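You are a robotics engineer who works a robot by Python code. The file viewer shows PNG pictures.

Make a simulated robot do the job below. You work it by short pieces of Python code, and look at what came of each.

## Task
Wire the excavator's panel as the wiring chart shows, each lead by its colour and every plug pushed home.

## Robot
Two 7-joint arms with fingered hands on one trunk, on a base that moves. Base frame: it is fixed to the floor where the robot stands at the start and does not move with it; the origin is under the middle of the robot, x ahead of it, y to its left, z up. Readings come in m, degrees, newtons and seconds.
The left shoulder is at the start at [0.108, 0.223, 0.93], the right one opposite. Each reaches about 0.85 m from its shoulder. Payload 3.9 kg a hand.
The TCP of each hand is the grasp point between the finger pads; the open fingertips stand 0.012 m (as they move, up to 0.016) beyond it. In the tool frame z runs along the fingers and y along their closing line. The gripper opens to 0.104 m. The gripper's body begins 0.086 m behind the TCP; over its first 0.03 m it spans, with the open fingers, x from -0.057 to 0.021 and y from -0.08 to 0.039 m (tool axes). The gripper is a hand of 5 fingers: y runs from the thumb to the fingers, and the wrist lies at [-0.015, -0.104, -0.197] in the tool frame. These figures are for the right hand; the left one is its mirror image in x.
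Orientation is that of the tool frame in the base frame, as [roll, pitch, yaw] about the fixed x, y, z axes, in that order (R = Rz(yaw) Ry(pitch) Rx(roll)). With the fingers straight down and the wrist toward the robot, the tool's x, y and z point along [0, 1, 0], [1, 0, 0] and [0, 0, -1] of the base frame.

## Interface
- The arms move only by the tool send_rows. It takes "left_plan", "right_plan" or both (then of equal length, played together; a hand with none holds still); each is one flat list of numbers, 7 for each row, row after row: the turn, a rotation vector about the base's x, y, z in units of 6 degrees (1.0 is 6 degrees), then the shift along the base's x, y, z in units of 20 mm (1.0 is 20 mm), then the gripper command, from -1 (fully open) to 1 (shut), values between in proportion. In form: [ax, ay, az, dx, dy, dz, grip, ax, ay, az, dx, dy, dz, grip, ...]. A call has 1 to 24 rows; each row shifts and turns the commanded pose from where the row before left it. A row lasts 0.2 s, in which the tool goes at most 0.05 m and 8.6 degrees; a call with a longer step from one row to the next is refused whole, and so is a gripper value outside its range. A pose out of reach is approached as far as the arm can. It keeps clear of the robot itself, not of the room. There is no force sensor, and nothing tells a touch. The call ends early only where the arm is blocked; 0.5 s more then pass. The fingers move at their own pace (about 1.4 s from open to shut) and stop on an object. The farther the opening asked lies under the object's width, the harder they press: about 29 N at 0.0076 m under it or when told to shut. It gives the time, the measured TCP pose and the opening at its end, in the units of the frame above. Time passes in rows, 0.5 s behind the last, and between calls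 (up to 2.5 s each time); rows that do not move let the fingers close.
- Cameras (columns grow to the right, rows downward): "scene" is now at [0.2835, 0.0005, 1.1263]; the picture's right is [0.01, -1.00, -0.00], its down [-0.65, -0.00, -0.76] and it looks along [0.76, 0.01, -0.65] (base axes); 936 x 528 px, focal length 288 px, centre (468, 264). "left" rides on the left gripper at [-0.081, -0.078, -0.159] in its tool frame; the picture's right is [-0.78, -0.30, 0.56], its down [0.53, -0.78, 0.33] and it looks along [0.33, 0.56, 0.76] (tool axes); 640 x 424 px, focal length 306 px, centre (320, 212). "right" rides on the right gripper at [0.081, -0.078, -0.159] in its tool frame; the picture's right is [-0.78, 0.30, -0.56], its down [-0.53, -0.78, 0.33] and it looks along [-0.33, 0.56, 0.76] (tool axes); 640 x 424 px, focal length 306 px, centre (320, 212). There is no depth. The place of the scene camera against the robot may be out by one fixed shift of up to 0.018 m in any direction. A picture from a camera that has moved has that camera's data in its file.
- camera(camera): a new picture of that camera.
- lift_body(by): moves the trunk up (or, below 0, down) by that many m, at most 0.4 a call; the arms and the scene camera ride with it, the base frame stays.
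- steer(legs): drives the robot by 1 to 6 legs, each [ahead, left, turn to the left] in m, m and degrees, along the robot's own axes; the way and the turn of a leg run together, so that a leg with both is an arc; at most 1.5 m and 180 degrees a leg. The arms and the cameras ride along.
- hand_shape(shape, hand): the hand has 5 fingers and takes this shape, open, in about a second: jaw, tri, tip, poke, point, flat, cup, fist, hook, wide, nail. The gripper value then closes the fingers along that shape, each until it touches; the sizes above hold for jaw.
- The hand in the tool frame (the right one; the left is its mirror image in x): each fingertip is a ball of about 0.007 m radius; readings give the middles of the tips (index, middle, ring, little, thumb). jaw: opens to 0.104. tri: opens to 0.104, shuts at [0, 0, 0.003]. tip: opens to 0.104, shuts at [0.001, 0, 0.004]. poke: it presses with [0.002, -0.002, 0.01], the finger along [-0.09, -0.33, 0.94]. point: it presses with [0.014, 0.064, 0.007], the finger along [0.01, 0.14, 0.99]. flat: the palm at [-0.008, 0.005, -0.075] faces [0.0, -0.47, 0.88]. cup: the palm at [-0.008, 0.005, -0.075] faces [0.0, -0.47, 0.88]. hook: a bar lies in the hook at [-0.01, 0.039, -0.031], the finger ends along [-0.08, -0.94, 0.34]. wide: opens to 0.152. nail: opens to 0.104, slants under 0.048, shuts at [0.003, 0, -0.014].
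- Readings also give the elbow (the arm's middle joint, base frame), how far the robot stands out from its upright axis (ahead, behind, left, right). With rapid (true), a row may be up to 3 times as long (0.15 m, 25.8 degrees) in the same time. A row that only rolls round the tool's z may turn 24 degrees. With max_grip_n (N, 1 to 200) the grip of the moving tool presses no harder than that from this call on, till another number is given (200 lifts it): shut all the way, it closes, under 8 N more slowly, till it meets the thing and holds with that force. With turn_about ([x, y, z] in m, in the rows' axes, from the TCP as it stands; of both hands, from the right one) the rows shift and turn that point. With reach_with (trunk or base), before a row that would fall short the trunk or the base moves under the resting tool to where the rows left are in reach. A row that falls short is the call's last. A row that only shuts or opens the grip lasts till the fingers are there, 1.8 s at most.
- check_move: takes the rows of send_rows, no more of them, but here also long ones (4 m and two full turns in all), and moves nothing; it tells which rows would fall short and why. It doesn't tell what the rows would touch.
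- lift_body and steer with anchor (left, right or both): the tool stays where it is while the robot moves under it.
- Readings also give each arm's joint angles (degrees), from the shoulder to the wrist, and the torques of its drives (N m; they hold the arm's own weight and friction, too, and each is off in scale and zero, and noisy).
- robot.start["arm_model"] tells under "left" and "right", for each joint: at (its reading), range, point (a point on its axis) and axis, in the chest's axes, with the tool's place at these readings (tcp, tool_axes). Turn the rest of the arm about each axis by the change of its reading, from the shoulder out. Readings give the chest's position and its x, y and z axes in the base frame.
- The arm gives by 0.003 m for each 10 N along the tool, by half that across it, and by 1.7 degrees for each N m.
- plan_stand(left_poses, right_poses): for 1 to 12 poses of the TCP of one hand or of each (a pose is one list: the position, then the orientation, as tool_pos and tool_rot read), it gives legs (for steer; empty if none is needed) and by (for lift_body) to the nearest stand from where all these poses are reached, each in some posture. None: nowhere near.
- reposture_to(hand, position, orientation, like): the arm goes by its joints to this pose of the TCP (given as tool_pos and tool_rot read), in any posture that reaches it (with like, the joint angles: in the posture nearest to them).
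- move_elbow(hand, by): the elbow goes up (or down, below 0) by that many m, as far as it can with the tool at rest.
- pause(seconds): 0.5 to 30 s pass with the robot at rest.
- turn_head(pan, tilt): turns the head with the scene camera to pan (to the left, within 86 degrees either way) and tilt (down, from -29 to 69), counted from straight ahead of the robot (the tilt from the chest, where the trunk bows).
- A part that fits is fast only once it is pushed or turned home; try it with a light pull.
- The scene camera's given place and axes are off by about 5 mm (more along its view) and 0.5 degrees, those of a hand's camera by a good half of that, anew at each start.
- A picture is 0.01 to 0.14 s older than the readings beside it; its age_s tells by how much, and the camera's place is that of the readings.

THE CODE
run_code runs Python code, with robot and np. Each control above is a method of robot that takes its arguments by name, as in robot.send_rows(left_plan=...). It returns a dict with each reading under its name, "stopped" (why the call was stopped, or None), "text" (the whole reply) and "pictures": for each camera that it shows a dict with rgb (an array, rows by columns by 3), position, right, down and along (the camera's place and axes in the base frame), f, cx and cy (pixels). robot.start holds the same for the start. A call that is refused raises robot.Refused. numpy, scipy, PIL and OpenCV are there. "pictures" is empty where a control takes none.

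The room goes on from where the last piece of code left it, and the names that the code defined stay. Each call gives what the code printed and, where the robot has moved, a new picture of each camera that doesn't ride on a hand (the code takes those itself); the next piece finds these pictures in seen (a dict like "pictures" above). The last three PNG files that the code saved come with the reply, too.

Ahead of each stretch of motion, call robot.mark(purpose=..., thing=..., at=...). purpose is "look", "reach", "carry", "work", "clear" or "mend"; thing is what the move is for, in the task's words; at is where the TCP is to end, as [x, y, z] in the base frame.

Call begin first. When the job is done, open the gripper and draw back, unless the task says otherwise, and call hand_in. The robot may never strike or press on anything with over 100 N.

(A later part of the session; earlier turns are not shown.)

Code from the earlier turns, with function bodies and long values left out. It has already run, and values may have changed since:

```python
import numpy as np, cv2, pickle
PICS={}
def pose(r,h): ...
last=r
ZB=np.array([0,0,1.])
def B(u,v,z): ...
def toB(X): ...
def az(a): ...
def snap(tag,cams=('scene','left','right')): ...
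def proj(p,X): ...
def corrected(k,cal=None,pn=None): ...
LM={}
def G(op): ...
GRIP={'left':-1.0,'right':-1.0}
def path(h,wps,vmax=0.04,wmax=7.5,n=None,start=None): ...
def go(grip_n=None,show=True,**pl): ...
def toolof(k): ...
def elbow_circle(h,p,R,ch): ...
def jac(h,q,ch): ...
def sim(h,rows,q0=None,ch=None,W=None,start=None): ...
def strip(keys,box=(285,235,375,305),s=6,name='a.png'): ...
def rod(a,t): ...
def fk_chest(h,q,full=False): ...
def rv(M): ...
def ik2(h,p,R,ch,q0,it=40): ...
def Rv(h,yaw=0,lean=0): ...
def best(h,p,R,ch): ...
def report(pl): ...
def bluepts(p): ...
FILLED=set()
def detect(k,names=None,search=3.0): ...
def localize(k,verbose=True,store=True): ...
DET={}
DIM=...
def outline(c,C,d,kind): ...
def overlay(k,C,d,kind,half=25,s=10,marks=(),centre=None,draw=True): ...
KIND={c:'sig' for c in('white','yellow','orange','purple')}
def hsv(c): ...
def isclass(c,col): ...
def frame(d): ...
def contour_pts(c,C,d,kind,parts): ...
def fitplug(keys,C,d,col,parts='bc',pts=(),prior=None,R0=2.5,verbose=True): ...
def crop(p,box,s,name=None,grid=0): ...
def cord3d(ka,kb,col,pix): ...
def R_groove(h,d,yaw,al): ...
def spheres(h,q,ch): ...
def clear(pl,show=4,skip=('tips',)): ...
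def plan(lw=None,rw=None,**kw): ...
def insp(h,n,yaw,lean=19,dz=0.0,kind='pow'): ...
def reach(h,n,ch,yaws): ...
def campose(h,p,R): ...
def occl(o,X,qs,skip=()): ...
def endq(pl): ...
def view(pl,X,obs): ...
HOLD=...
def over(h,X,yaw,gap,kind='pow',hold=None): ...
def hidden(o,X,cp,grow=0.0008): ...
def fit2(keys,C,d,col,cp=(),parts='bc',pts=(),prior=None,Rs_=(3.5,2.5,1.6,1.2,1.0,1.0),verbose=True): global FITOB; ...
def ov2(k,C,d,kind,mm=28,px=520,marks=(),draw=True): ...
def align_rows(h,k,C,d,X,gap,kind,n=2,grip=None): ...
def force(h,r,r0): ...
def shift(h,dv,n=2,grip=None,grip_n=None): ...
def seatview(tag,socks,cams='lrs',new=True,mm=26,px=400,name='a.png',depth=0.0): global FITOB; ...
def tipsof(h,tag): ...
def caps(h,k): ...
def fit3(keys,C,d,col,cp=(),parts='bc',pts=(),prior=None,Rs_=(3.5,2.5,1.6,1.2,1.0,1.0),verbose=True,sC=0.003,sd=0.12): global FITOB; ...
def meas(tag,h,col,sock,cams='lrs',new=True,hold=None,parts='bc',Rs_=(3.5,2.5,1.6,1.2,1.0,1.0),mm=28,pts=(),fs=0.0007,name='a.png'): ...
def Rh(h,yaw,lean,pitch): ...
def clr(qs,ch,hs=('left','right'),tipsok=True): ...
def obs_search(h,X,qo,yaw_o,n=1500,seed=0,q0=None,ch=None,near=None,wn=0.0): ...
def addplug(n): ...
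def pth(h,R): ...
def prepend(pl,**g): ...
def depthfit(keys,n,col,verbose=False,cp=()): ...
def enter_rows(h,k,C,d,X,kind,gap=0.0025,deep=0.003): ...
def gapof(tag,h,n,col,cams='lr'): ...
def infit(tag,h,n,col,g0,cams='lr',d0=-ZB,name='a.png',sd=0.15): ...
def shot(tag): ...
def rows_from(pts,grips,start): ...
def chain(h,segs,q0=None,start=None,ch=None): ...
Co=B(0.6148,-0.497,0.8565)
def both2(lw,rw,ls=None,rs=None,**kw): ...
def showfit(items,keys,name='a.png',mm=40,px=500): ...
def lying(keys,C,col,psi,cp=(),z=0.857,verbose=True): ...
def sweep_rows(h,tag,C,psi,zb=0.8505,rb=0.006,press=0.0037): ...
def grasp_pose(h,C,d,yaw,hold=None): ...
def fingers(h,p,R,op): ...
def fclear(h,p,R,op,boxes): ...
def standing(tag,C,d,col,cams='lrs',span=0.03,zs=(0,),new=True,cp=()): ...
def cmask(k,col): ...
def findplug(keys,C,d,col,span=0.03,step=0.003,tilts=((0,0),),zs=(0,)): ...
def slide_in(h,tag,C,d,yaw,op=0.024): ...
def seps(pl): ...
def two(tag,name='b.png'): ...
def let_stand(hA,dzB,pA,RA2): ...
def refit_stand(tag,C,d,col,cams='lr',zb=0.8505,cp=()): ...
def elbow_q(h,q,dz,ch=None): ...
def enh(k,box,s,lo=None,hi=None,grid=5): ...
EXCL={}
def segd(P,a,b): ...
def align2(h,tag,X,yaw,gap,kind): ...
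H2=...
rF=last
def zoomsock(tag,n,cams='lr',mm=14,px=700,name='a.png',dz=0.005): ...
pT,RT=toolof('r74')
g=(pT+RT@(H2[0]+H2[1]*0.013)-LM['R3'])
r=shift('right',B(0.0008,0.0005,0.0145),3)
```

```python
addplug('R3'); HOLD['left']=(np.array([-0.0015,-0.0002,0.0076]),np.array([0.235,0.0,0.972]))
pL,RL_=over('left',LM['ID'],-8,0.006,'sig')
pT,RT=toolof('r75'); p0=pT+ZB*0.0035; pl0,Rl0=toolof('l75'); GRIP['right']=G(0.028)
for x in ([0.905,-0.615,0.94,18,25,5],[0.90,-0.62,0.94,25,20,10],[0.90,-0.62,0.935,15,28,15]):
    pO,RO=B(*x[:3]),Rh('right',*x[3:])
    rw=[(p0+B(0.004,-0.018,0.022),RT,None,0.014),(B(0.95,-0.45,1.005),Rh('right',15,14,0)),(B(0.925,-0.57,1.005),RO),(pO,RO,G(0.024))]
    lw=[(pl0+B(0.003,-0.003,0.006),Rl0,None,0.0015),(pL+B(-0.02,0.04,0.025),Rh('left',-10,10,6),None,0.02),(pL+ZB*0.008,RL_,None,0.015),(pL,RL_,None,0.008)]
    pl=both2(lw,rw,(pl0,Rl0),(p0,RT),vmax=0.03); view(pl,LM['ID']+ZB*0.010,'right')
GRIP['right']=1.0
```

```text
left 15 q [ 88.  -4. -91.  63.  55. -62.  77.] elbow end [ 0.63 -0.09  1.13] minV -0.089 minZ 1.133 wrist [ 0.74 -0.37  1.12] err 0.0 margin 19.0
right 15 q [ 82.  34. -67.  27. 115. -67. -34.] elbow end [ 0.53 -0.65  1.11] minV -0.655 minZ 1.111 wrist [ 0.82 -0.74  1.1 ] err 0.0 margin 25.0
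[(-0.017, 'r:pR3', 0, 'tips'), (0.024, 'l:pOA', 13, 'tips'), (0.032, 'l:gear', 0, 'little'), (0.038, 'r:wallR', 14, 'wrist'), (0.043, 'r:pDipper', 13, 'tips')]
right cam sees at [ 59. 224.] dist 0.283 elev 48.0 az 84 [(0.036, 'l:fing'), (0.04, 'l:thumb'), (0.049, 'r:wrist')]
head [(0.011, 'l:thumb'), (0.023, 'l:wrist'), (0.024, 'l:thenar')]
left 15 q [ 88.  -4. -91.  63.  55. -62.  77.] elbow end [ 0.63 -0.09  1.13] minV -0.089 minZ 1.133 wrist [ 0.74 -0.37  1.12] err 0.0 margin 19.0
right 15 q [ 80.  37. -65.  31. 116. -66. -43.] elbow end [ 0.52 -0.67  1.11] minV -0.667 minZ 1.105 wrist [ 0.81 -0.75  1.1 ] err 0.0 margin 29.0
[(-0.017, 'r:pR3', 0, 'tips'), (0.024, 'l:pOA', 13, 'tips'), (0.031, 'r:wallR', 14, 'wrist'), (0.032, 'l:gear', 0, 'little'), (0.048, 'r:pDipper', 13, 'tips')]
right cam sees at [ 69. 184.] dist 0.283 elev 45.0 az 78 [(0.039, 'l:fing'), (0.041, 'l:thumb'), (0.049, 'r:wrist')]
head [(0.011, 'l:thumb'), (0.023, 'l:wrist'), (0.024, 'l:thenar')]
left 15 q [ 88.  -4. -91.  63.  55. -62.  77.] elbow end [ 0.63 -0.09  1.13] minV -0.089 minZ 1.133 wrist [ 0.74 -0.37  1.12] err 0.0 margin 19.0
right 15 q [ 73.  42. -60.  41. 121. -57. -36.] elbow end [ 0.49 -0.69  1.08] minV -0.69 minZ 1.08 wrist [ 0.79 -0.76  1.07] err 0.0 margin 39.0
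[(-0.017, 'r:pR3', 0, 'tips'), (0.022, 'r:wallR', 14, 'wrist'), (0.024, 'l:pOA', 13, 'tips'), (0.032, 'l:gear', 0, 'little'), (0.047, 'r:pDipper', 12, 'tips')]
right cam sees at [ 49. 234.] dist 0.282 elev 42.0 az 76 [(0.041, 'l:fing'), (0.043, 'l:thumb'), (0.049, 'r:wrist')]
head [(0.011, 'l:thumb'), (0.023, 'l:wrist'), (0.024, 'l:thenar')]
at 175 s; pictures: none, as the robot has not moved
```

```python
GRIP['right']=G(0.028)
x=[0.89,-0.612,0.935,20,23,10]; pO,RO=B(*x[:3]),Rh('right',*x[3:])
rw=[(p0+B(0.004,-0.018,0.022),RT,None,0.014),(B(0.945,-0.45,1.005),Rh('right',15,14,0)),(B(0.91,-0.575,1.005),RO),(pO,RO,G(0.024))]
pl=both2(lw,rw,(pl0,Rl0),(p0,RT),vmax=0.032); view(pl,LM['ID']+ZB*0.010,'right')
robot.mark(purpose='carry',thing='orange lead to DRIVER IN D',at=[float(x) for x in pL])
r=go(**prepend(pl))
```

```text
left 15 q [ 88.  -4. -91.  63.  55. -62.  77.] elbow end [ 0.63 -0.09  1.13] minV -0.089 minZ 1.133 wrist [ 0.74 -0.37  1.12] err 0.0 margin 19.0
right 15 q [ 76.  43. -66.  44. 116. -59. -33.] elbow end [ 0.5  -0.69  1.09] minV -0.691 minZ 1.094 wrist [ 0.79 -0.74  1.09] err 0.0 margin 42.0
[(-0.017, 'r:pR3', 0, 'tips'), (0.024, 'l:pOA', 13, 'tips'), (0.032, 'l:gear', 0, 'little'), (0.039, 'r:wallR', 14, 'wrist'), (0.045, 'r:pDipper', 14, 'fing')]
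right cam sees at [ 79. 202.] dist 0.276 elev 45.0 az 75 [(0.039, 'l:fing'), (0.04, 'l:thumb'), (0.049, 'r:wrist')]
head [(0.011, 'l:thumb'), (0.023, 'l:wrist'), (0.024, 'l:thenar')]
t 179.9 stopped None base [0.322, -0.1488, 12.6] chest [0.3094, -0.1526, 1.1592]
  left [0.9321, -0.1741, 0.9261] [179.9, 13.5, 99.3] open 0.0001 q [88.1, -3.7, -90.4, 63.2, 54.5, -62.2, 76.8] elbow [0.623, 0.1056, 1.1302]
  right [1.0349, -0.3174, 0.9327] [168.8, -22.8, 131.6] open 0.0231 q [76.1, 42.3, -64.1, 43.8, 115.2, -59.8, -32.6] elbow [0.6795, -0.5092, 1.0925]
at 180 s; pictures: scene
```

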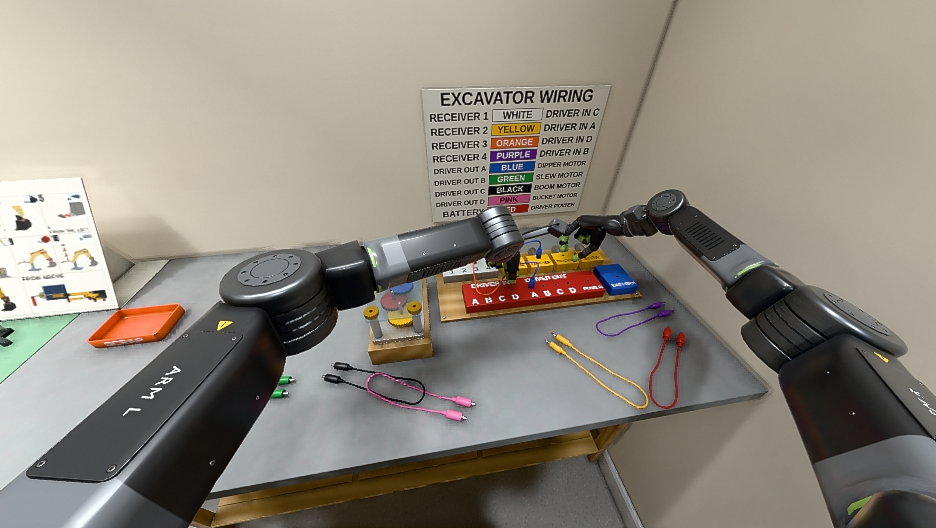

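```python
C2,d2,H2=meas('76','left','orange','ID',cams='lr',parts={'r':'bcp','l':'bc'},mm=32); two('76'); zoomsock('76','ID',name='c.png',dz=0.008)
```

```text
l76 8 marks rms 0.18 pn [ 1.4 -0.  -0.7] [-0.06  0.05  0.01]
r76 9 marks rms 0.16 pn [-0.7  0.2 -0.6] [-0.05  0.06 -0.02]
s76 10 marks rms 0.15 pn [-0.2 -0.2 -0. ] [-0.02  0.    0.02]
predicted tip-socket mm [0.2 0.2 6.3] d [ 0.001  0.    -1.   ]
fit n [23, 7] rms 1.03 C [ 0.8373 -0.4479  0.9223] d [ 0.01  -0.002 -1.   ] sd mm [0.1  0.09 0.42] deg [0.3 0.4]
in tool [-0.0021  0.0008  0.0054] [0.234 0.009 0.972] finger dist [11.4 11.6 10.3]
tip-socket mm [ 1.5 -0.1  8.5] centre-socket [ 1.2 -0.  35.7]
at 180 s; pictures: a.png, b.png, c.png
```

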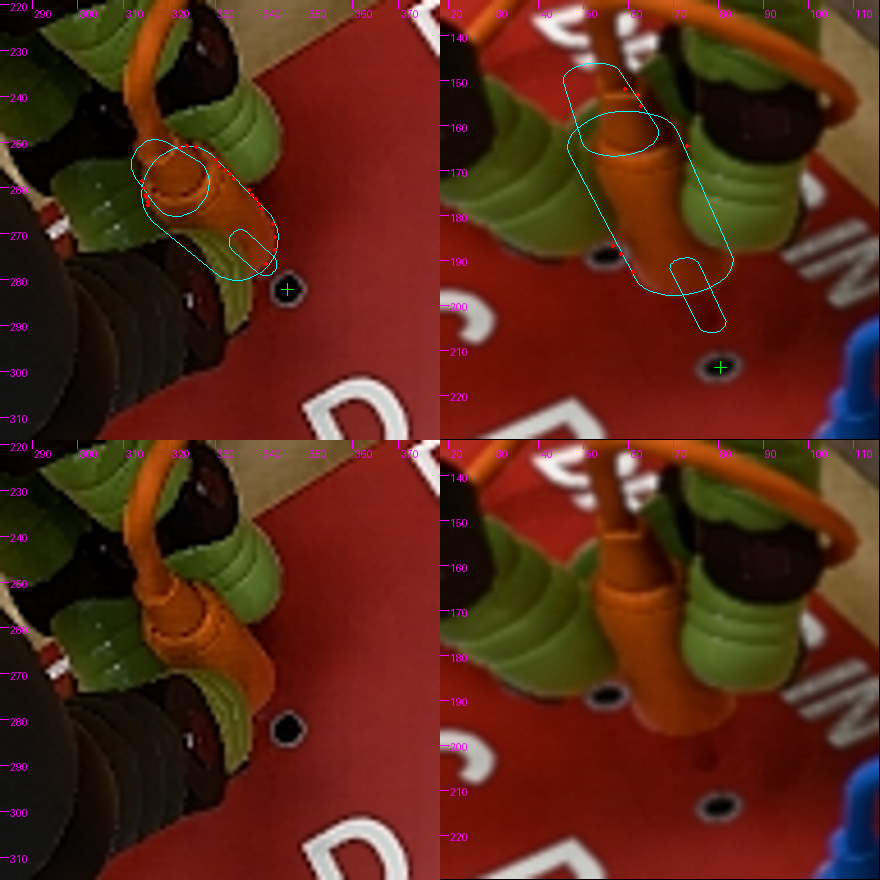

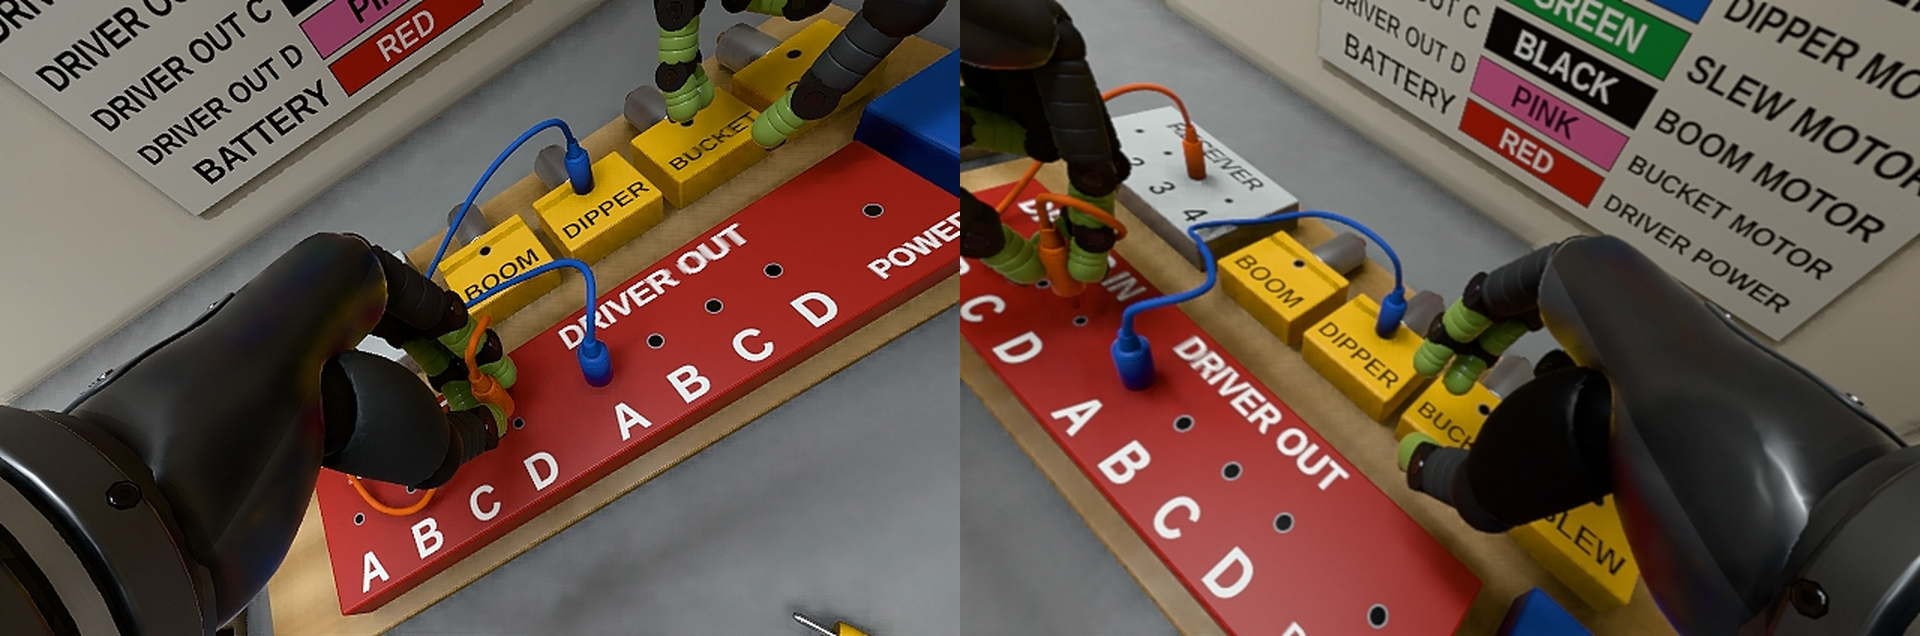

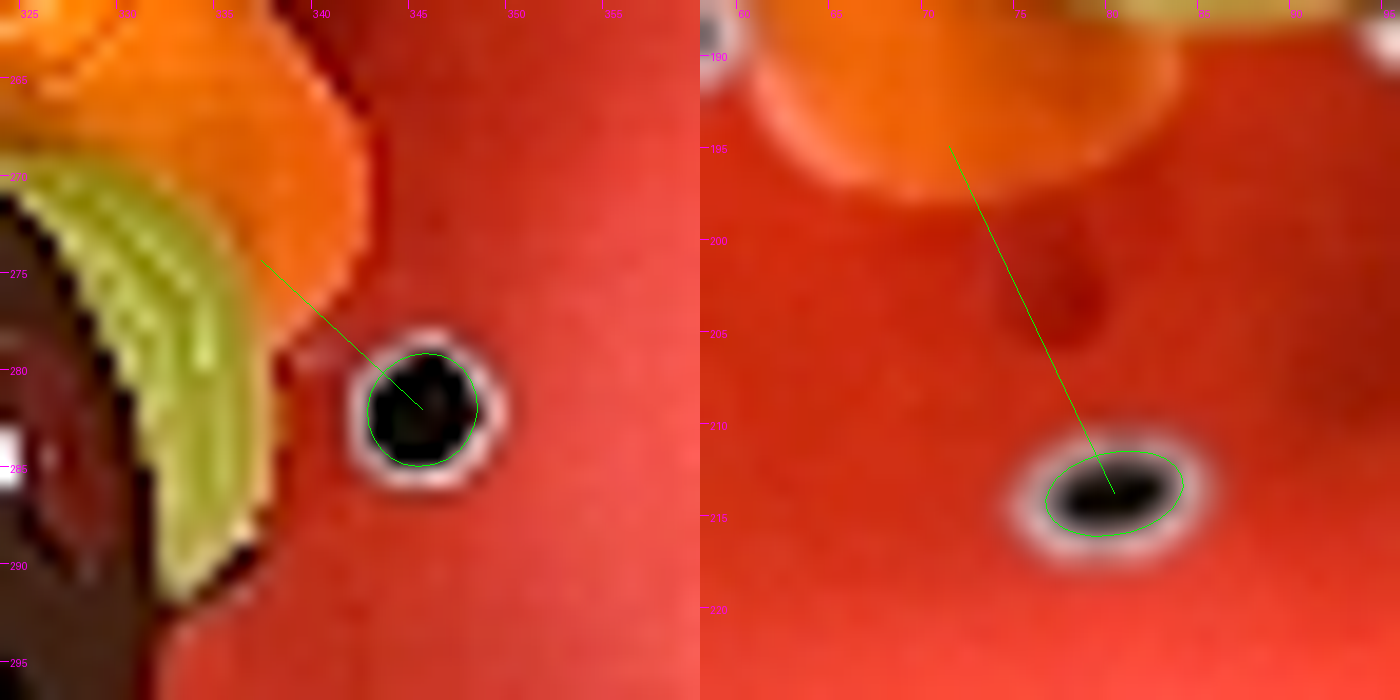

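```python
C2,d2,H2=meas('76','left','orange','ID',cams='lr',parts={'r':'bcp','l':'bc'},mm=32,new=False,hold=(np.array([-0.002,0.002,0.006]),np.array([0.234,-0.09,0.968])),Rs_=(2.5,1.6,1.2,1.0,1.0),pts=[('r76',0.0254,77,203),('r76',-0.0225,57.8,151.5)],fs=0.0015)
print(last['left_fingertips'])
```

```text
predicted tip-socket mm [-0.   0.1  8. ] d [-0.088  0.013 -0.996]
fit n [27, 14] rms 1.24 C [ 0.8384 -0.4479  0.921 ] d [-0.058  0.033 -0.998] sd mm [0.05 0.07 0.15] deg [0.2 0.3]
in tool [-0.0017  0.0019  0.0066] [ 0.258 -0.064  0.964] finger dist [10.4 11.5 11.4]
tip-socket mm [0.7 0.9 7.3] centre-socket [ 2.3 -0.  34.5]
[[-0.0093, 0.0099, 0.0051], [0.009, 0.0018, 0.0021], [0.0247, -0.0046, -0.0655], [0.0374, -0.0056, -0.0704], [0.0019, -0.0085, 0.003]]
at 180 s; pictures: a.png
```

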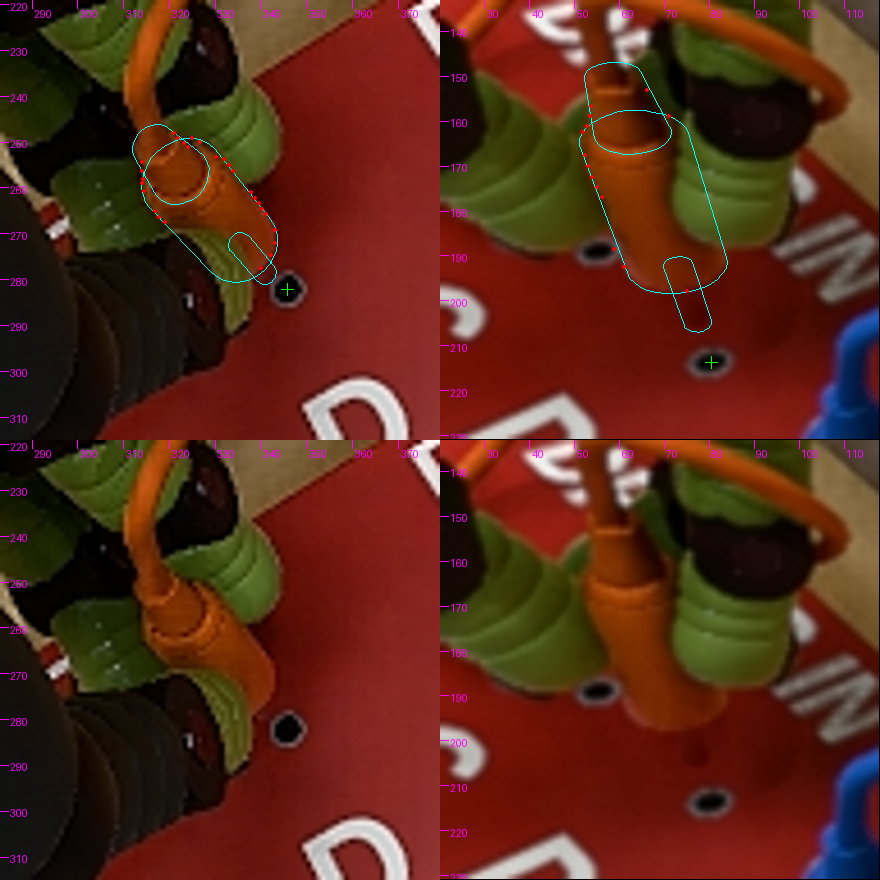

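```python
seatview('76',['R3'],cams='r',new=False,px=560,mm=30,name='a.png')
c=corrected('r67'); 
A_=lying(['l63'],LM['y1'],'yellow',33); B_=lying(['l63'],LM['y2'],'yellow',33)
showfit([A_+('sig',),B_+('sig',)],['r67'],'b.png',mm=40,px=700)
Ao=lying(['r60'],Co,'orange',-111); showfit([Ao+('sig',)],['r60'],'c.png',mm=32,px=800)
```

```text
fit n [38] rms 0.88 C [ 0.6978 -0.5185  0.8568] d [ 0.823  0.567 -0.006] sd mm [0.37 0.22 0.47] deg [0.9 1.2]
fit n [34] rms 1.18 C [ 0.6828 -0.4977  0.857 ] d [ 0.866  0.499 -0.002] sd mm [0.31 0.17 0.46] deg [0.6 1.2]
fit n [43] rms 0.6 C [ 0.6147 -0.4987  0.8568] d [-0.335 -0.942  0.001] sd mm [0.21 0.29 0.47] deg [0.7 0.7]
at 180 s; pictures: a.png, b.png, c.png
```

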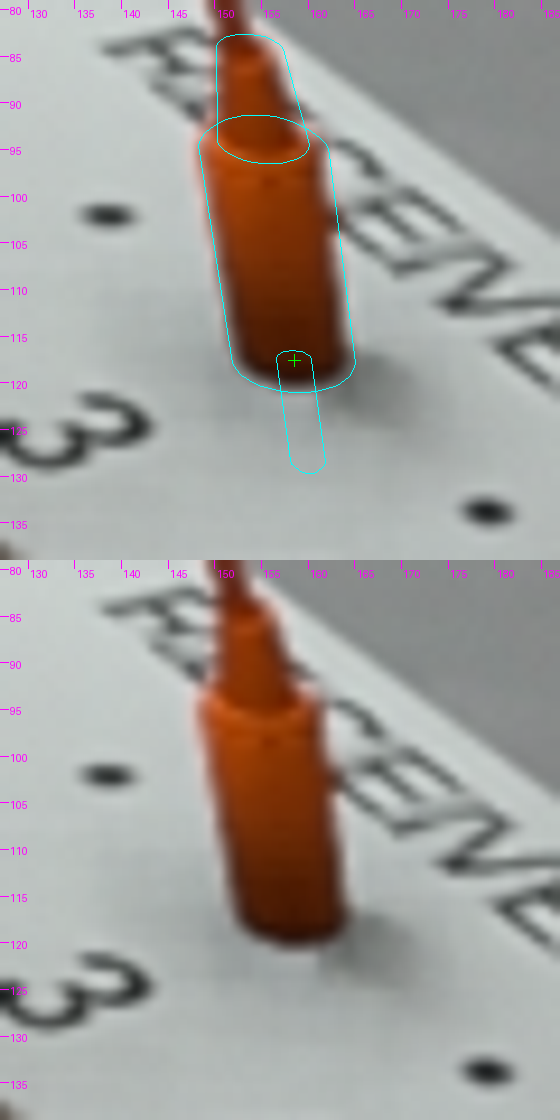

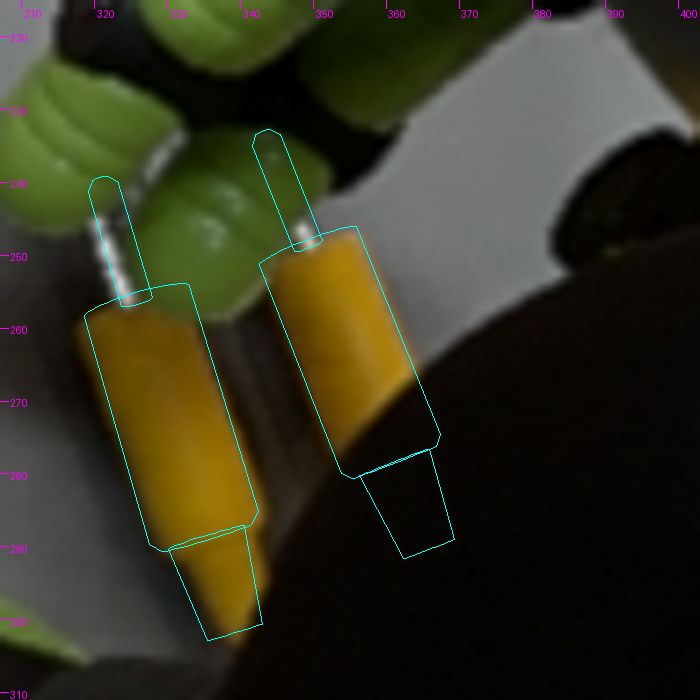

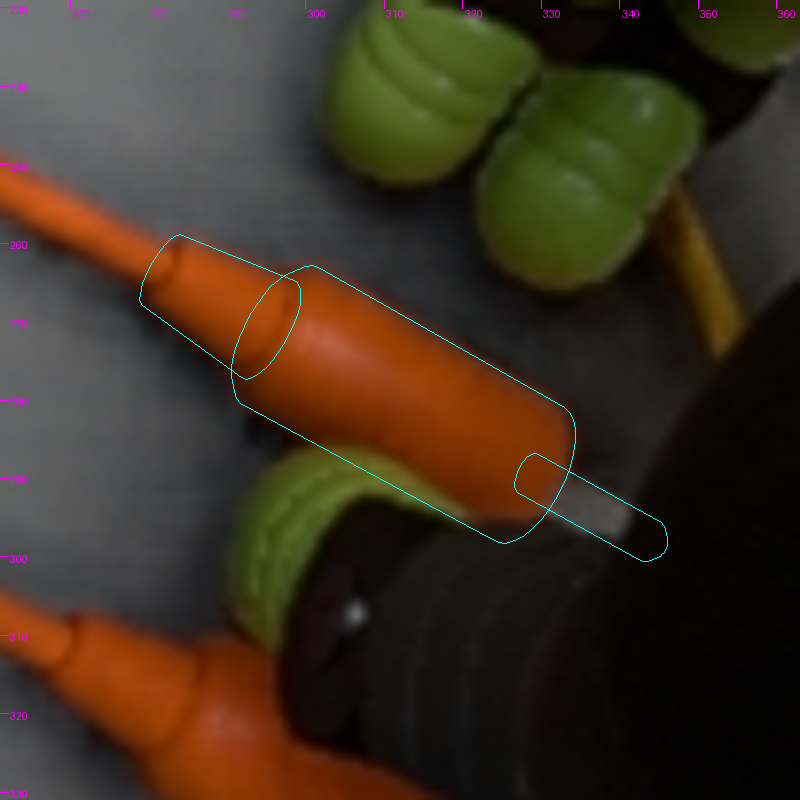

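```python
DIM['sig'].update(r1=0.0039,r2=0.0027)
def reltip(n,obs):
    X=LM[n]; A=[];b=[]
    for k,u,v in obs:
        c=corrected(k); s0=proj(c,X); s=np.array(DET.get(k,{}).get(n,s0)); 
        f=lambda x:proj(c,X+B(*x))-s0; A.append(np.stack([(f(e*0.004)-f(-e*0.0))/4 for e in np.eye(3)],1)); b.append(np.array([u,v])-s); print(k,'socket det-model',(s-s0).round(2))
    A=np.vstack(A);b=np.concatenate(b); x=np.linalg.lstsq(A,b,rcond=None)[0]; print('offset mm',x.round(1),'res px',(A@x-b).round(2)); return x
for uv in [(339.3,277.3),(339.8,278),(338.8,276.8)]: reltip('ID',[('r76',77,203),('l76',)+uv])
```

```text
r76 socket det-model [-0.08  0.11]
l76 socket det-model [-0.01  0.13]
offset mm [ 1.4  1.1 10.5] res px [ 0.16 -0.29  0.25  0.26]
r76 socket det-model [-0.08  0.11]
l76 socket det-model [-0.01  0.13]
offset mm [ 1.2  1.1 10.2] res px [-0.04  0.08 -0.07 -0.07]
r76 socket det-model [-0.08  0.11]
l76 socket det-model [-0.01  0.13]
offset mm [ 1.6  1.1 10.7] res px [ 0.34 -0.6   0.51  0.54]
at 180 s; pictures: none, as the robot has not moved
```

```python
d2=B(-0.05,0.03,-1); d2/=np.linalg.norm(d2); C2=LM['ID']+B(0.0011,0.001,0.0082)-d2*0.0272
pT,RT=toolof('l76'); H2=HOLD['left']=(RT.T@(C2-pT),RT.T@d2); print(H2)
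rows,pn=enter_rows('left','76',C2,d2,LM['ID'],'sig',gap=0.003,deep=0.003)
robot.mark(purpose='work',thing='orange plug into DRIVER IN D',at=[float(x) for x in pn-ZB*0.017])
rF=last; r=go(left=rows); print(force('left',r,rF))
FILLED.add('ID'); shot('77'); zoomsock('77','ID'); pT,RT=toolof('l77'); print('tip by hold',((toB(pT+RT@(H2[0]+H2[1]*0.0272)-LM['ID']))*1000).round(1))
```

```text
(array([-0.0016,  0.002 ,  0.0057]), array([ 0.2561, -0.0549,  0.9651]))
turn 3.3 shift mm [-2.7 -0.  -5.3]
t 181.2 stopped None base [0.322, -0.1488, 12.6] chest [0.3096, -0.1533, 1.1622]
  left [0.9281, -0.1749, 0.9153] [176.8, 15.0, 98.5] open 0.0002 q [86.9, -2.0, -92.7, 67.2, 49.7, -59.5, 82.4] elbow [0.6249, 0.1164, 1.126]
(array([-0.5,  0. ,  1.1]), array([-0.85,  0.45,  0.15, -0.19,  0.04, -0.02, -0.07]))
tip by hold [-0.8 -0.1 -2.3]
at 181 s; pictures: scene, a.png
```

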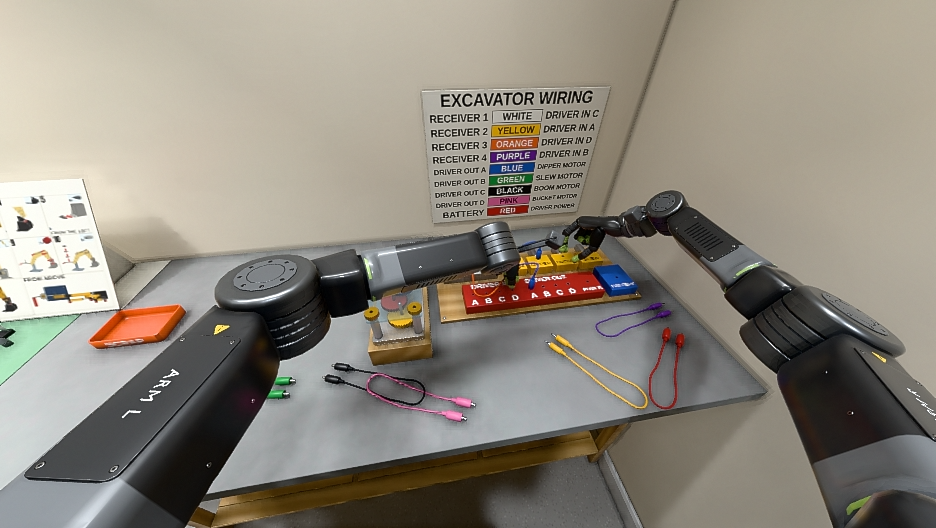

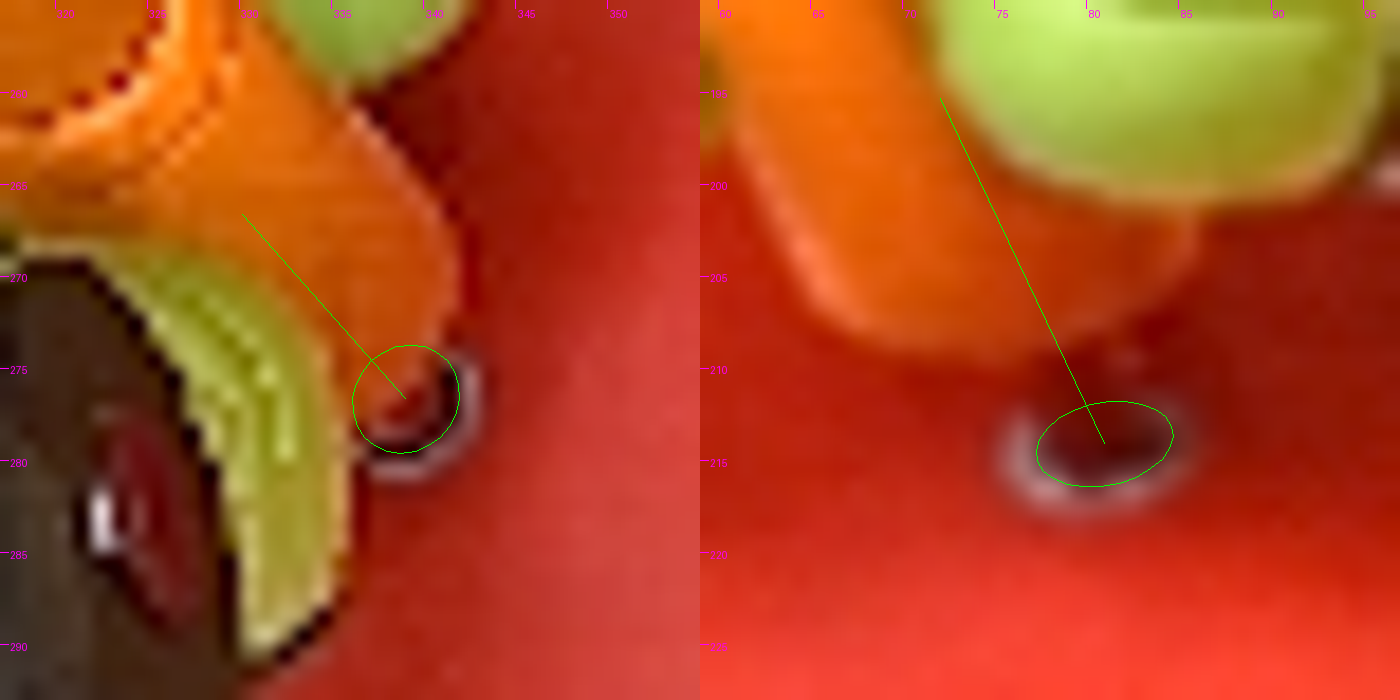

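```python
r=shift('left',B(-0.001,0,-0.023),7,grip_n=11); print('vs free',force('left',r,rF))
```

```text
t 182.9 stopped None base [0.322, -0.1488, 12.6] chest [0.3077, -0.153, 1.1604]
 moved mm [ -1.2   0.4 -16.1] asked [ -1.  -0. -23.] F (array([-5.2,  5.7, 11.4]), array([-4.81, -0.67, -2.91, -1.23,  0.3 , -0.29, -0.02])) open 0.0002 [[-0.0099, 0.0047, 0.006], [0.0108, -0.0006, 0.0014], [0.0019, -0.0075, 0.0021]]
vs free (array([-5.6,  5.7, 12.5]), array([-5.66, -0.22, -2.76, -1.42,  0.34, -0.31, -0.09]))
at 183 s; pictures: scene
```

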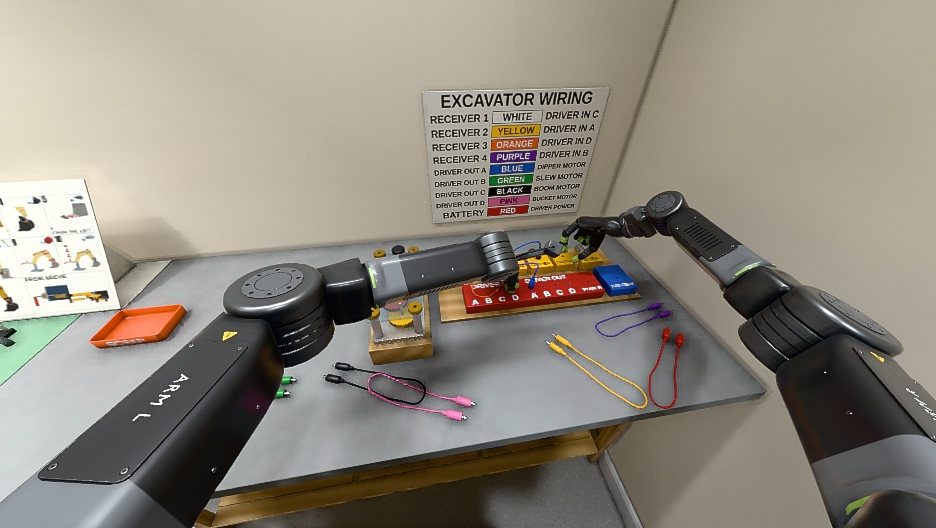

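```python
def gapchk(tag,h,n,col,g0=0.001,sd=0.06,cams='lr'):
    shot(tag); pT,RT=toolof(h[0]+tag); H=HOLD[h]; g=pT+RT@(H[0]+H[1]*DIM[KIND[col]]['lb']/2)-LM[n]; print('by hold',(toB(g)*1000).round(1))
    return infit(tag,h,n,col,g0,sd=sd,cams=cams)
C3,d3=gapchk('78','left','ID','orange')
```

```text
by hold [-1.7 -0.5 -5.5]
fit n [17, 10] rms 0.67 C [ 0.8361 -0.4473  0.8993] d [ 0.01  -0.038 -0.999] sd mm [0.08 0.13 0.69] deg [0.4 0.6]
ID gap mm -0.19 centre off [-0.   0.6]
at 183 s; pictures: a.png
```

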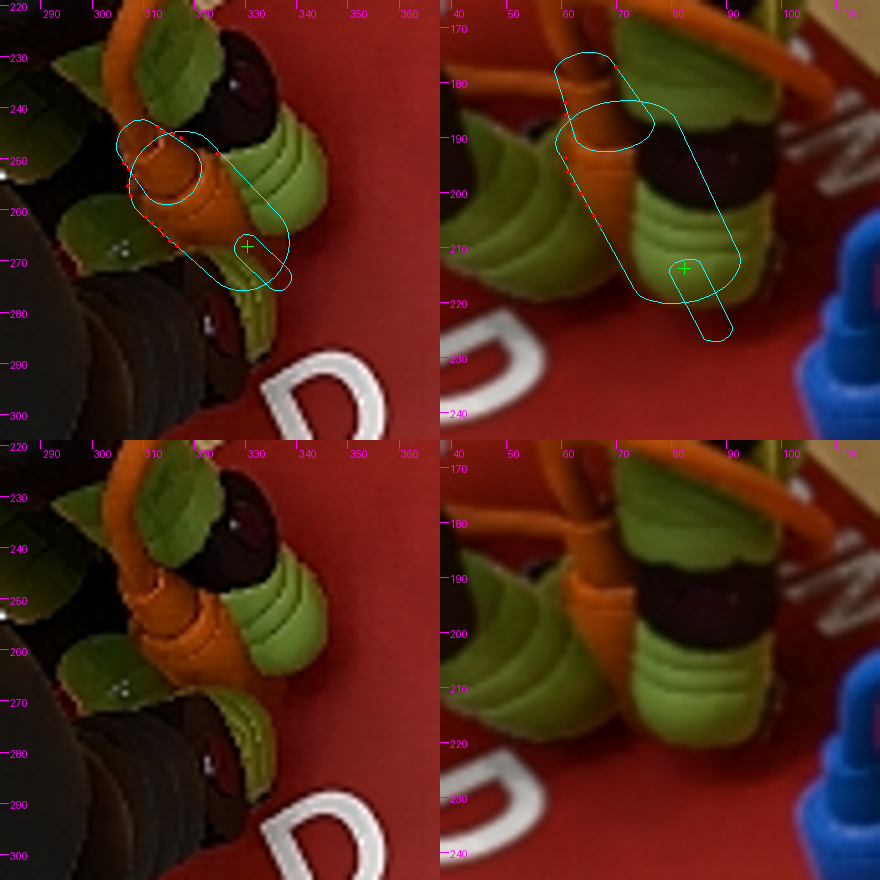

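```python
robot.mark(purpose='work',thing='light pull on the orange plug in DRIVER IN D',at=[float(x) for x in pose(last,'left')[0]+ZB*0.001])
r=shift('left',B(0,0.0005,0.0115),3); print('vs free',force('left',r,rF))
C3,d3=gapchk('79','left','ID','orange'); addplug('ID')
psi=33; Cy=A_[0]; RA=Rv('left',psi-90); f=az(psi); y=RA[:,1]; hov=Cy-f*0.024+y*0.0065; hov[2]=0.885
pT,RT=toolof('l79'); pl0=pT+ZB*0.003
lw=[(pl0+B(0.001,0.006,0.025),RT,None,0.014),(pl0+B(-0.01,0.02,0.08),RT),(B(0.74,-0.46,0.965),Rv('left',-40,6)),(hov+ZB*0.015,RA,G(0.022)),(hov,RA,G(0.022),0.015)]
chain('left',[('hover',lw),('pick',[(np.r_[Cy[:2],0.86],RA)]),('lift',[(np.r_[Cy[:2],0.92],RA),(B(0.73,-0.42,1.08),RA),(B(0.77,-0.35,1.195),RA)]),('swap',[(B(0.76,-0.30,1.05),RA),(B(0.74,-0.345,0.877),RA)])],start=(pl0,RT))
```

```text
t 184.0 stopped None base [0.3221, -0.1488, 12.6] chest [0.3094, -0.1529, 1.161]
 moved mm [-0.6 -0.5  1.7] asked [ 0.   0.5 11.5] F (array([  3.5,  -6.8, -18.3]), array([ 9.23,  1.55,  4.96,  0.65, -1.3 ,  0.5 ,  0.17])) open 0.0002 [[-0.0099, 0.0047, 0.006], [0.0103, 0.0013, 0.0018], [0.0019, -0.0075, 0.0021]]
vs free (array([-2. , -1.2, -5.9]), array([ 3.57,  1.33,  2.2 , -0.77, -0.96,  0.19,  0.08]))
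by hold [-2.   0.1 -3.6]
fit n [15, 10] rms 0.61 C [ 0.8365 -0.447   0.899 ] d [ 0.002 -0.061 -0.998] sd mm [0.09 0.13 0.25] deg [0.4 0.7]
ID gap mm -0.47 centre off [0.4 0.9]
l hover q [ 86. -13. -97.  70.  62. -53.  41.] elbow [ 0.61 -0.14  1.12] minV -0.14 minZ 1.12 err 0.0 margin 10.0
l pick q [ 84. -11. -98.  70.  61. -50.  39.] elbow [ 0.61 -0.12  1.11] minV -0.136 minZ 1.11 err 0.0 margin 10.0
l lift q [111.  12. -74.  73.  94. -77.  13.] elbow [0.62 0.   1.27] minV -0.123 minZ 1.12 err 0.0 margin 13.0
l swap q [ 81.  20. -91.  94.  62. -53.  29.] elbow [0.62 0.05 1.1 ] minV 0.015 minZ 1.1 err 0.0 margin 37.0
at 184 s; pictures: scene, a.png
```

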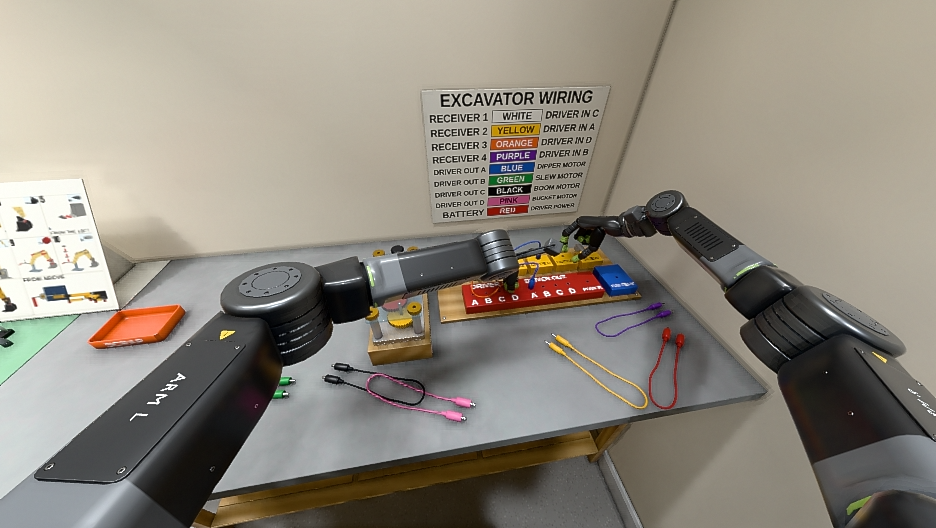

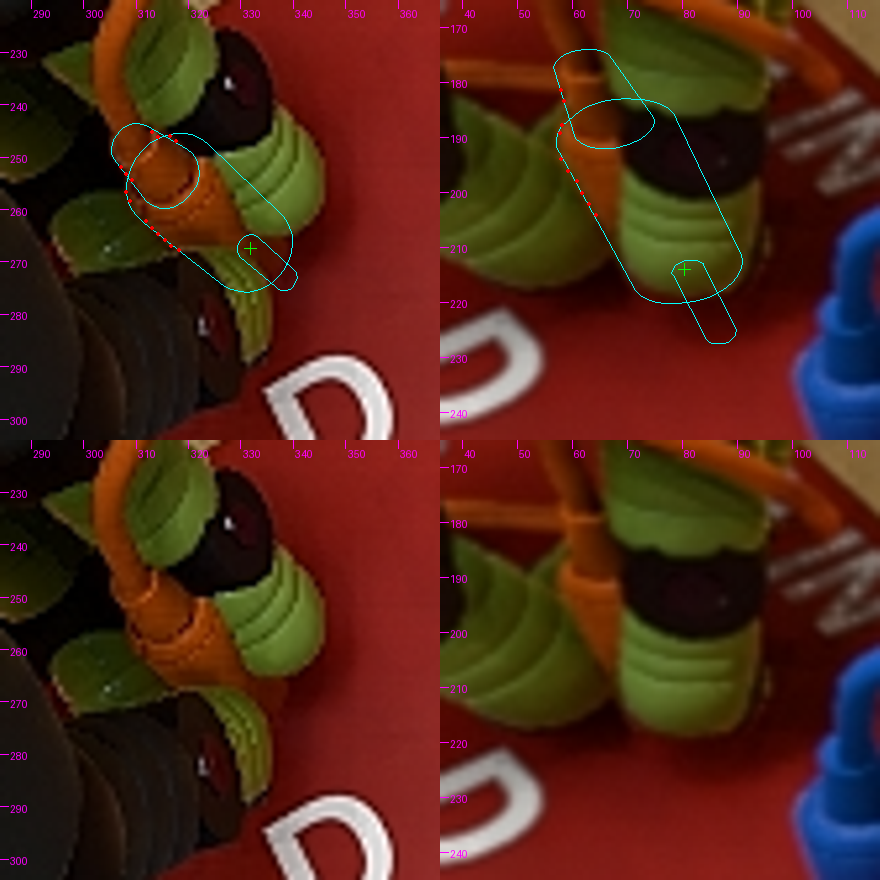

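```python
GRIP['left']=G(0.026)
rows=path('left',lw,start=(pl0,RT),vmax=0.03); pl={'left':rows}; report(pl); clear(pl,5)
robot.mark(purpose='reach',thing='yellow lead',at=[float(x) for x in hov])
r=go(**prepend(pl))
```

```text
left 15 q [ 86. -13. -97.  70.  62. -53.  41.] elbow end [ 0.61 -0.14  1.12] minV -0.14 minZ 1.117 wrist [ 0.63 -0.44  1.08] err 0.0 margin 10.0
[(-0.018, 'l:pID', 0, 'tips'), (0.027, 'l:pOA', 0, 'tips'), (0.062, 'l:panel', 0, 'thenar'), (0.071, 'l:gear', 0, 'fa1'), (0.074, 'l:pR3', 0, 'fing')]
t 188.2 stopped None base [0.322, -0.1488, 12.6] chest [0.3099, -0.154, 1.1587]
  left [0.8114, -0.3061, 0.8866] [179.5, 0.1, 50.6] open 0.0214 q [84.7, -12.9, -94.0, 70.4, 59.8, -54.4, 40.3] elbow [0.623, 0.056, 1.1113]
at 188 s; pictures: scene
```

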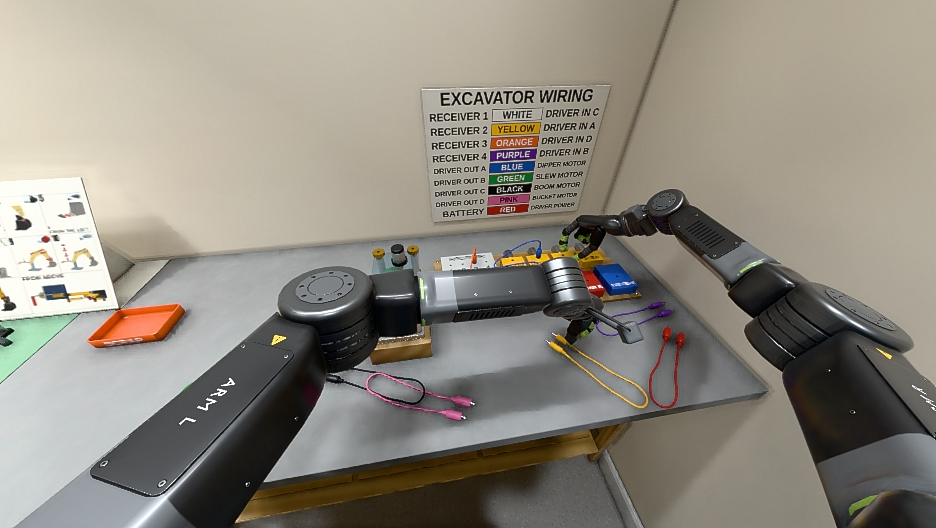

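```python
shot('80')
A1=lying(['l80'],A_[0],'yellow',34,caps('left','80')); A2=lying(['l80'],B_[0],'yellow',30,caps('left','80'))
showfit([A1+('sig',),A2+('sig',)],['l80'],px=600)
depthfit(['r80'],'ID','orange'); depthfit(['r80'],'R3','orange'); seatview('80',['ID','R3'],cams='r',new=False,name='c.png'); two('80')
```

```text
fit n [11] rms 0.74 C [ 0.6976 -0.5193  0.857 ] d [ 0.821  0.571 -0.   ] sd mm [0.41 0.27 0.5 ] deg [0.7 1.2]
fit n [40] rms 0.72 C [ 0.6833 -0.498   0.8565] d [ 0.817  0.576 -0.019] sd mm [0.27 0.16 0.47] deg [0.2 0.8]
ID gap mm -0.51 tilt [-0.016 -0.014] [23]
R3 gap mm 0.04 tilt [0.035 0.055] [43]
at 188 s; pictures: a.png, c.png, b.png
```

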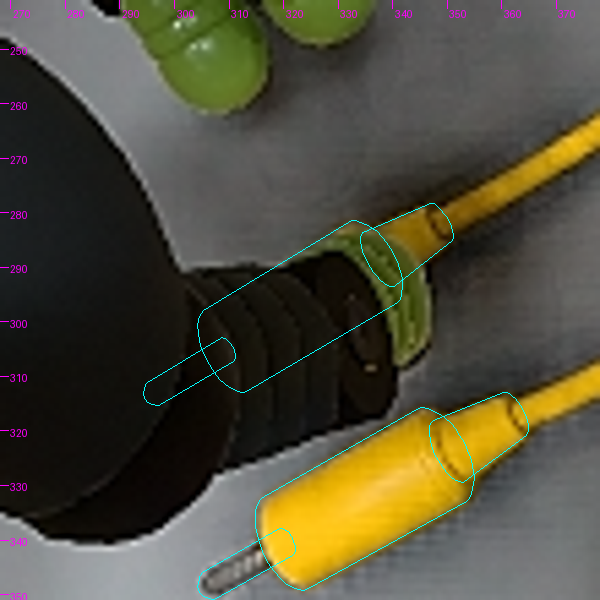

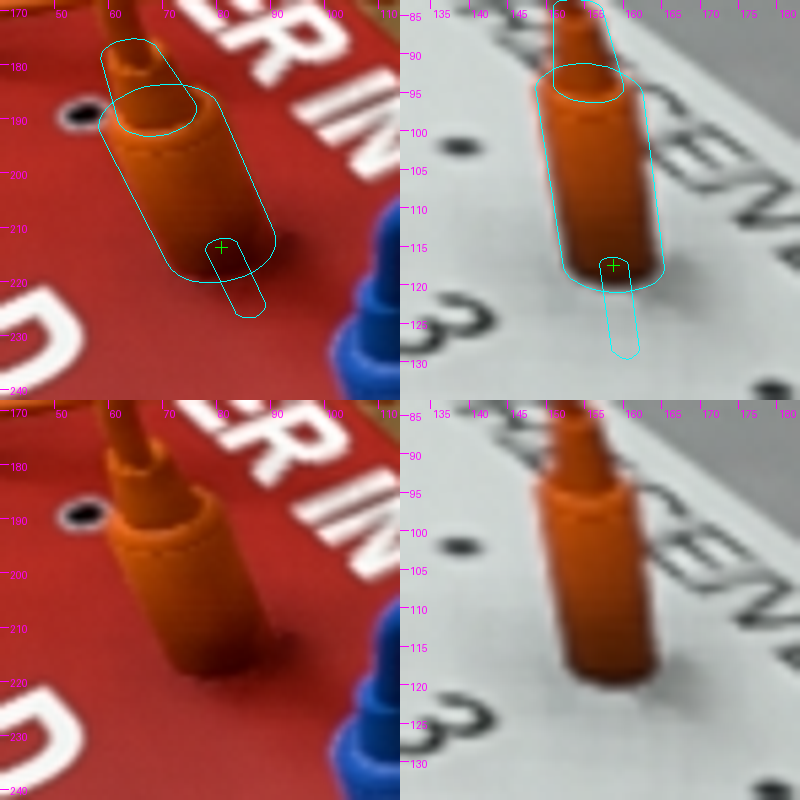

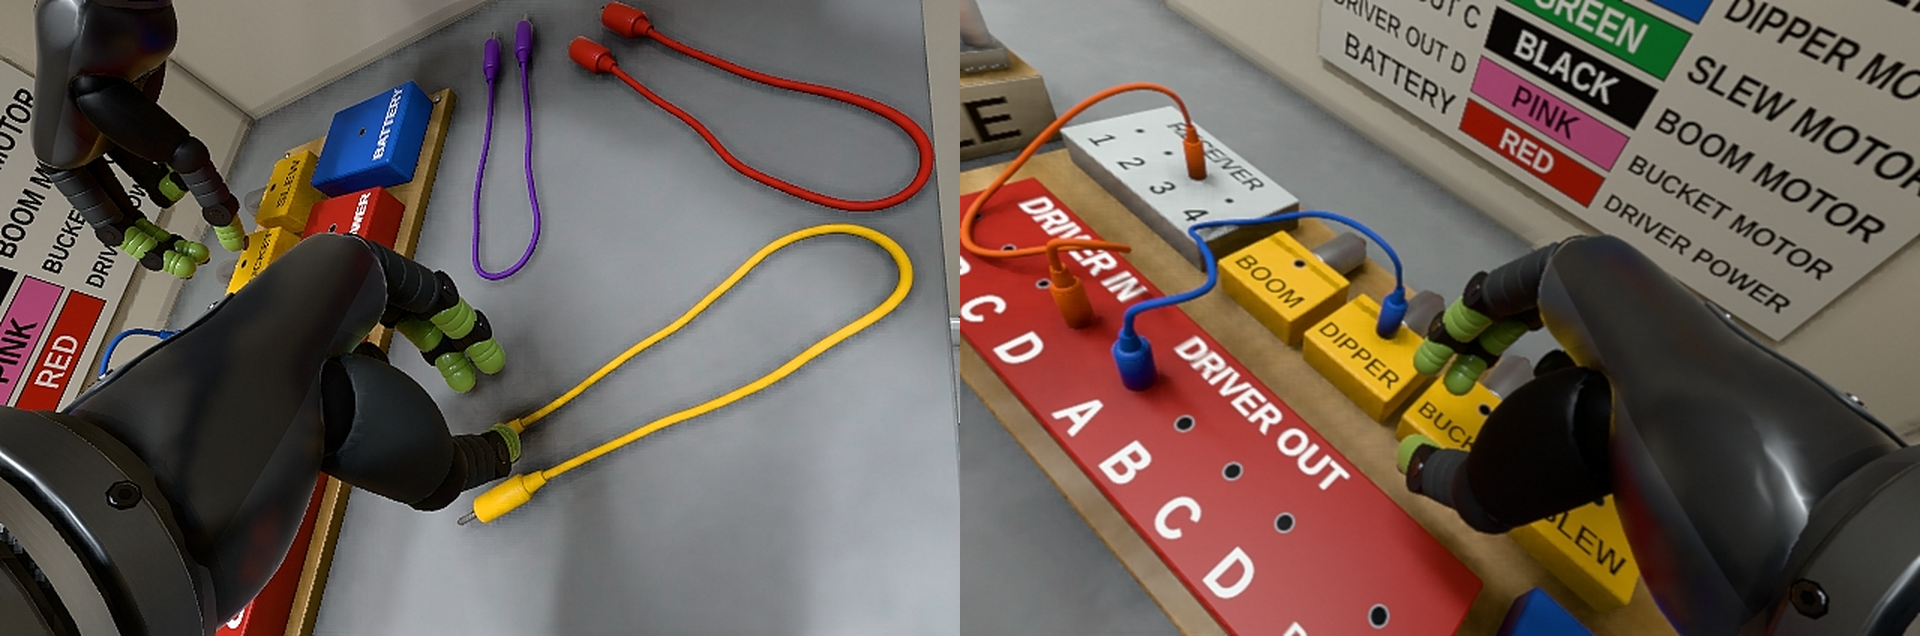

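```python
rF=last; rows=sweep_rows('left','80',(A1[0]+A_[0])/2,34); report({'left':rows})
r=go(left=rows); print(force('left',r,rF),np.array(r['left_fingertips'])[[0,1,4]].tolist())
snap('81',('left',)); crop(PICS['l81'],(260,200,400,340),5,'a.png',10)
def lift_rows(h,via,top,dz0=0.004):
    p0,R0=pose(last,h); rows=path(h,[(p0+ZB*0.035,R0,1,0.008)]+[(v,R0,1,0.018) for v in via]+[(top,R0,1,0.02)],start=(p0-ZB*dz0,R0)); rows[:,6]=1
    pl={h:rows}; report(pl); clear(pl,5); return rows
top=B(0.775,-0.335,1.193); rows=lift_rows('left',[B(0.705,-0.50,0.97),B(0.745,-0.41,1.11)],top)
```

```text
thumb -0.0203 end [ 0.6997 -0.522   0.8575]
left 9 q [ 82. -11. -96.  69.  59. -51.  38.] elbow end [ 0.61 -0.13  1.1 ] minV -0.143 minZ 1.096 wrist [ 0.65 -0.42  1.05] err 0.0 margin 9.0
t 190.5 stopped None base [0.322, -0.1488, 12.6] chest [0.309, -0.1535, 1.1582]
  left [0.822, -0.2901, 0.8629] [179.7, 0.4, 50.6] open 0.0241 q [80.0, -10.8, -91.7, 69.0, 57.1, -53.9, 36.1] elbow [0.6166, 0.0628, 1.0824]
(array([-1.1,  0.6,  8.5]), array([-2.98,  0.83, -3.45, -1.05, -0.18, -0.98, -0.23])) [[-0.0089, 0.0183, 0.004], [0.0091, 0.0182, 0.0039], [-0.0007, -0.0196, 0.0027]]
left 26 q [107.  12. -67.  72.  89. -82.  12.] elbow end [0.62 0.   1.25] minV -0.126 minZ 1.086 wrist [ 0.73 -0.24  1.39] err 0.0 margin 12.0
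[(0.058, 'l:bench', 0, 'mcp'), (0.061, 'l:panel', 0, 'mcp2'), (0.072, 'l:pOA', 0, 'little'), (0.077, 'l:gear', 0, 'fa2'), (0.088, 'arms', 9, ('mcp', 'cam'))]
at 190 s; pictures: scene, a.png
```

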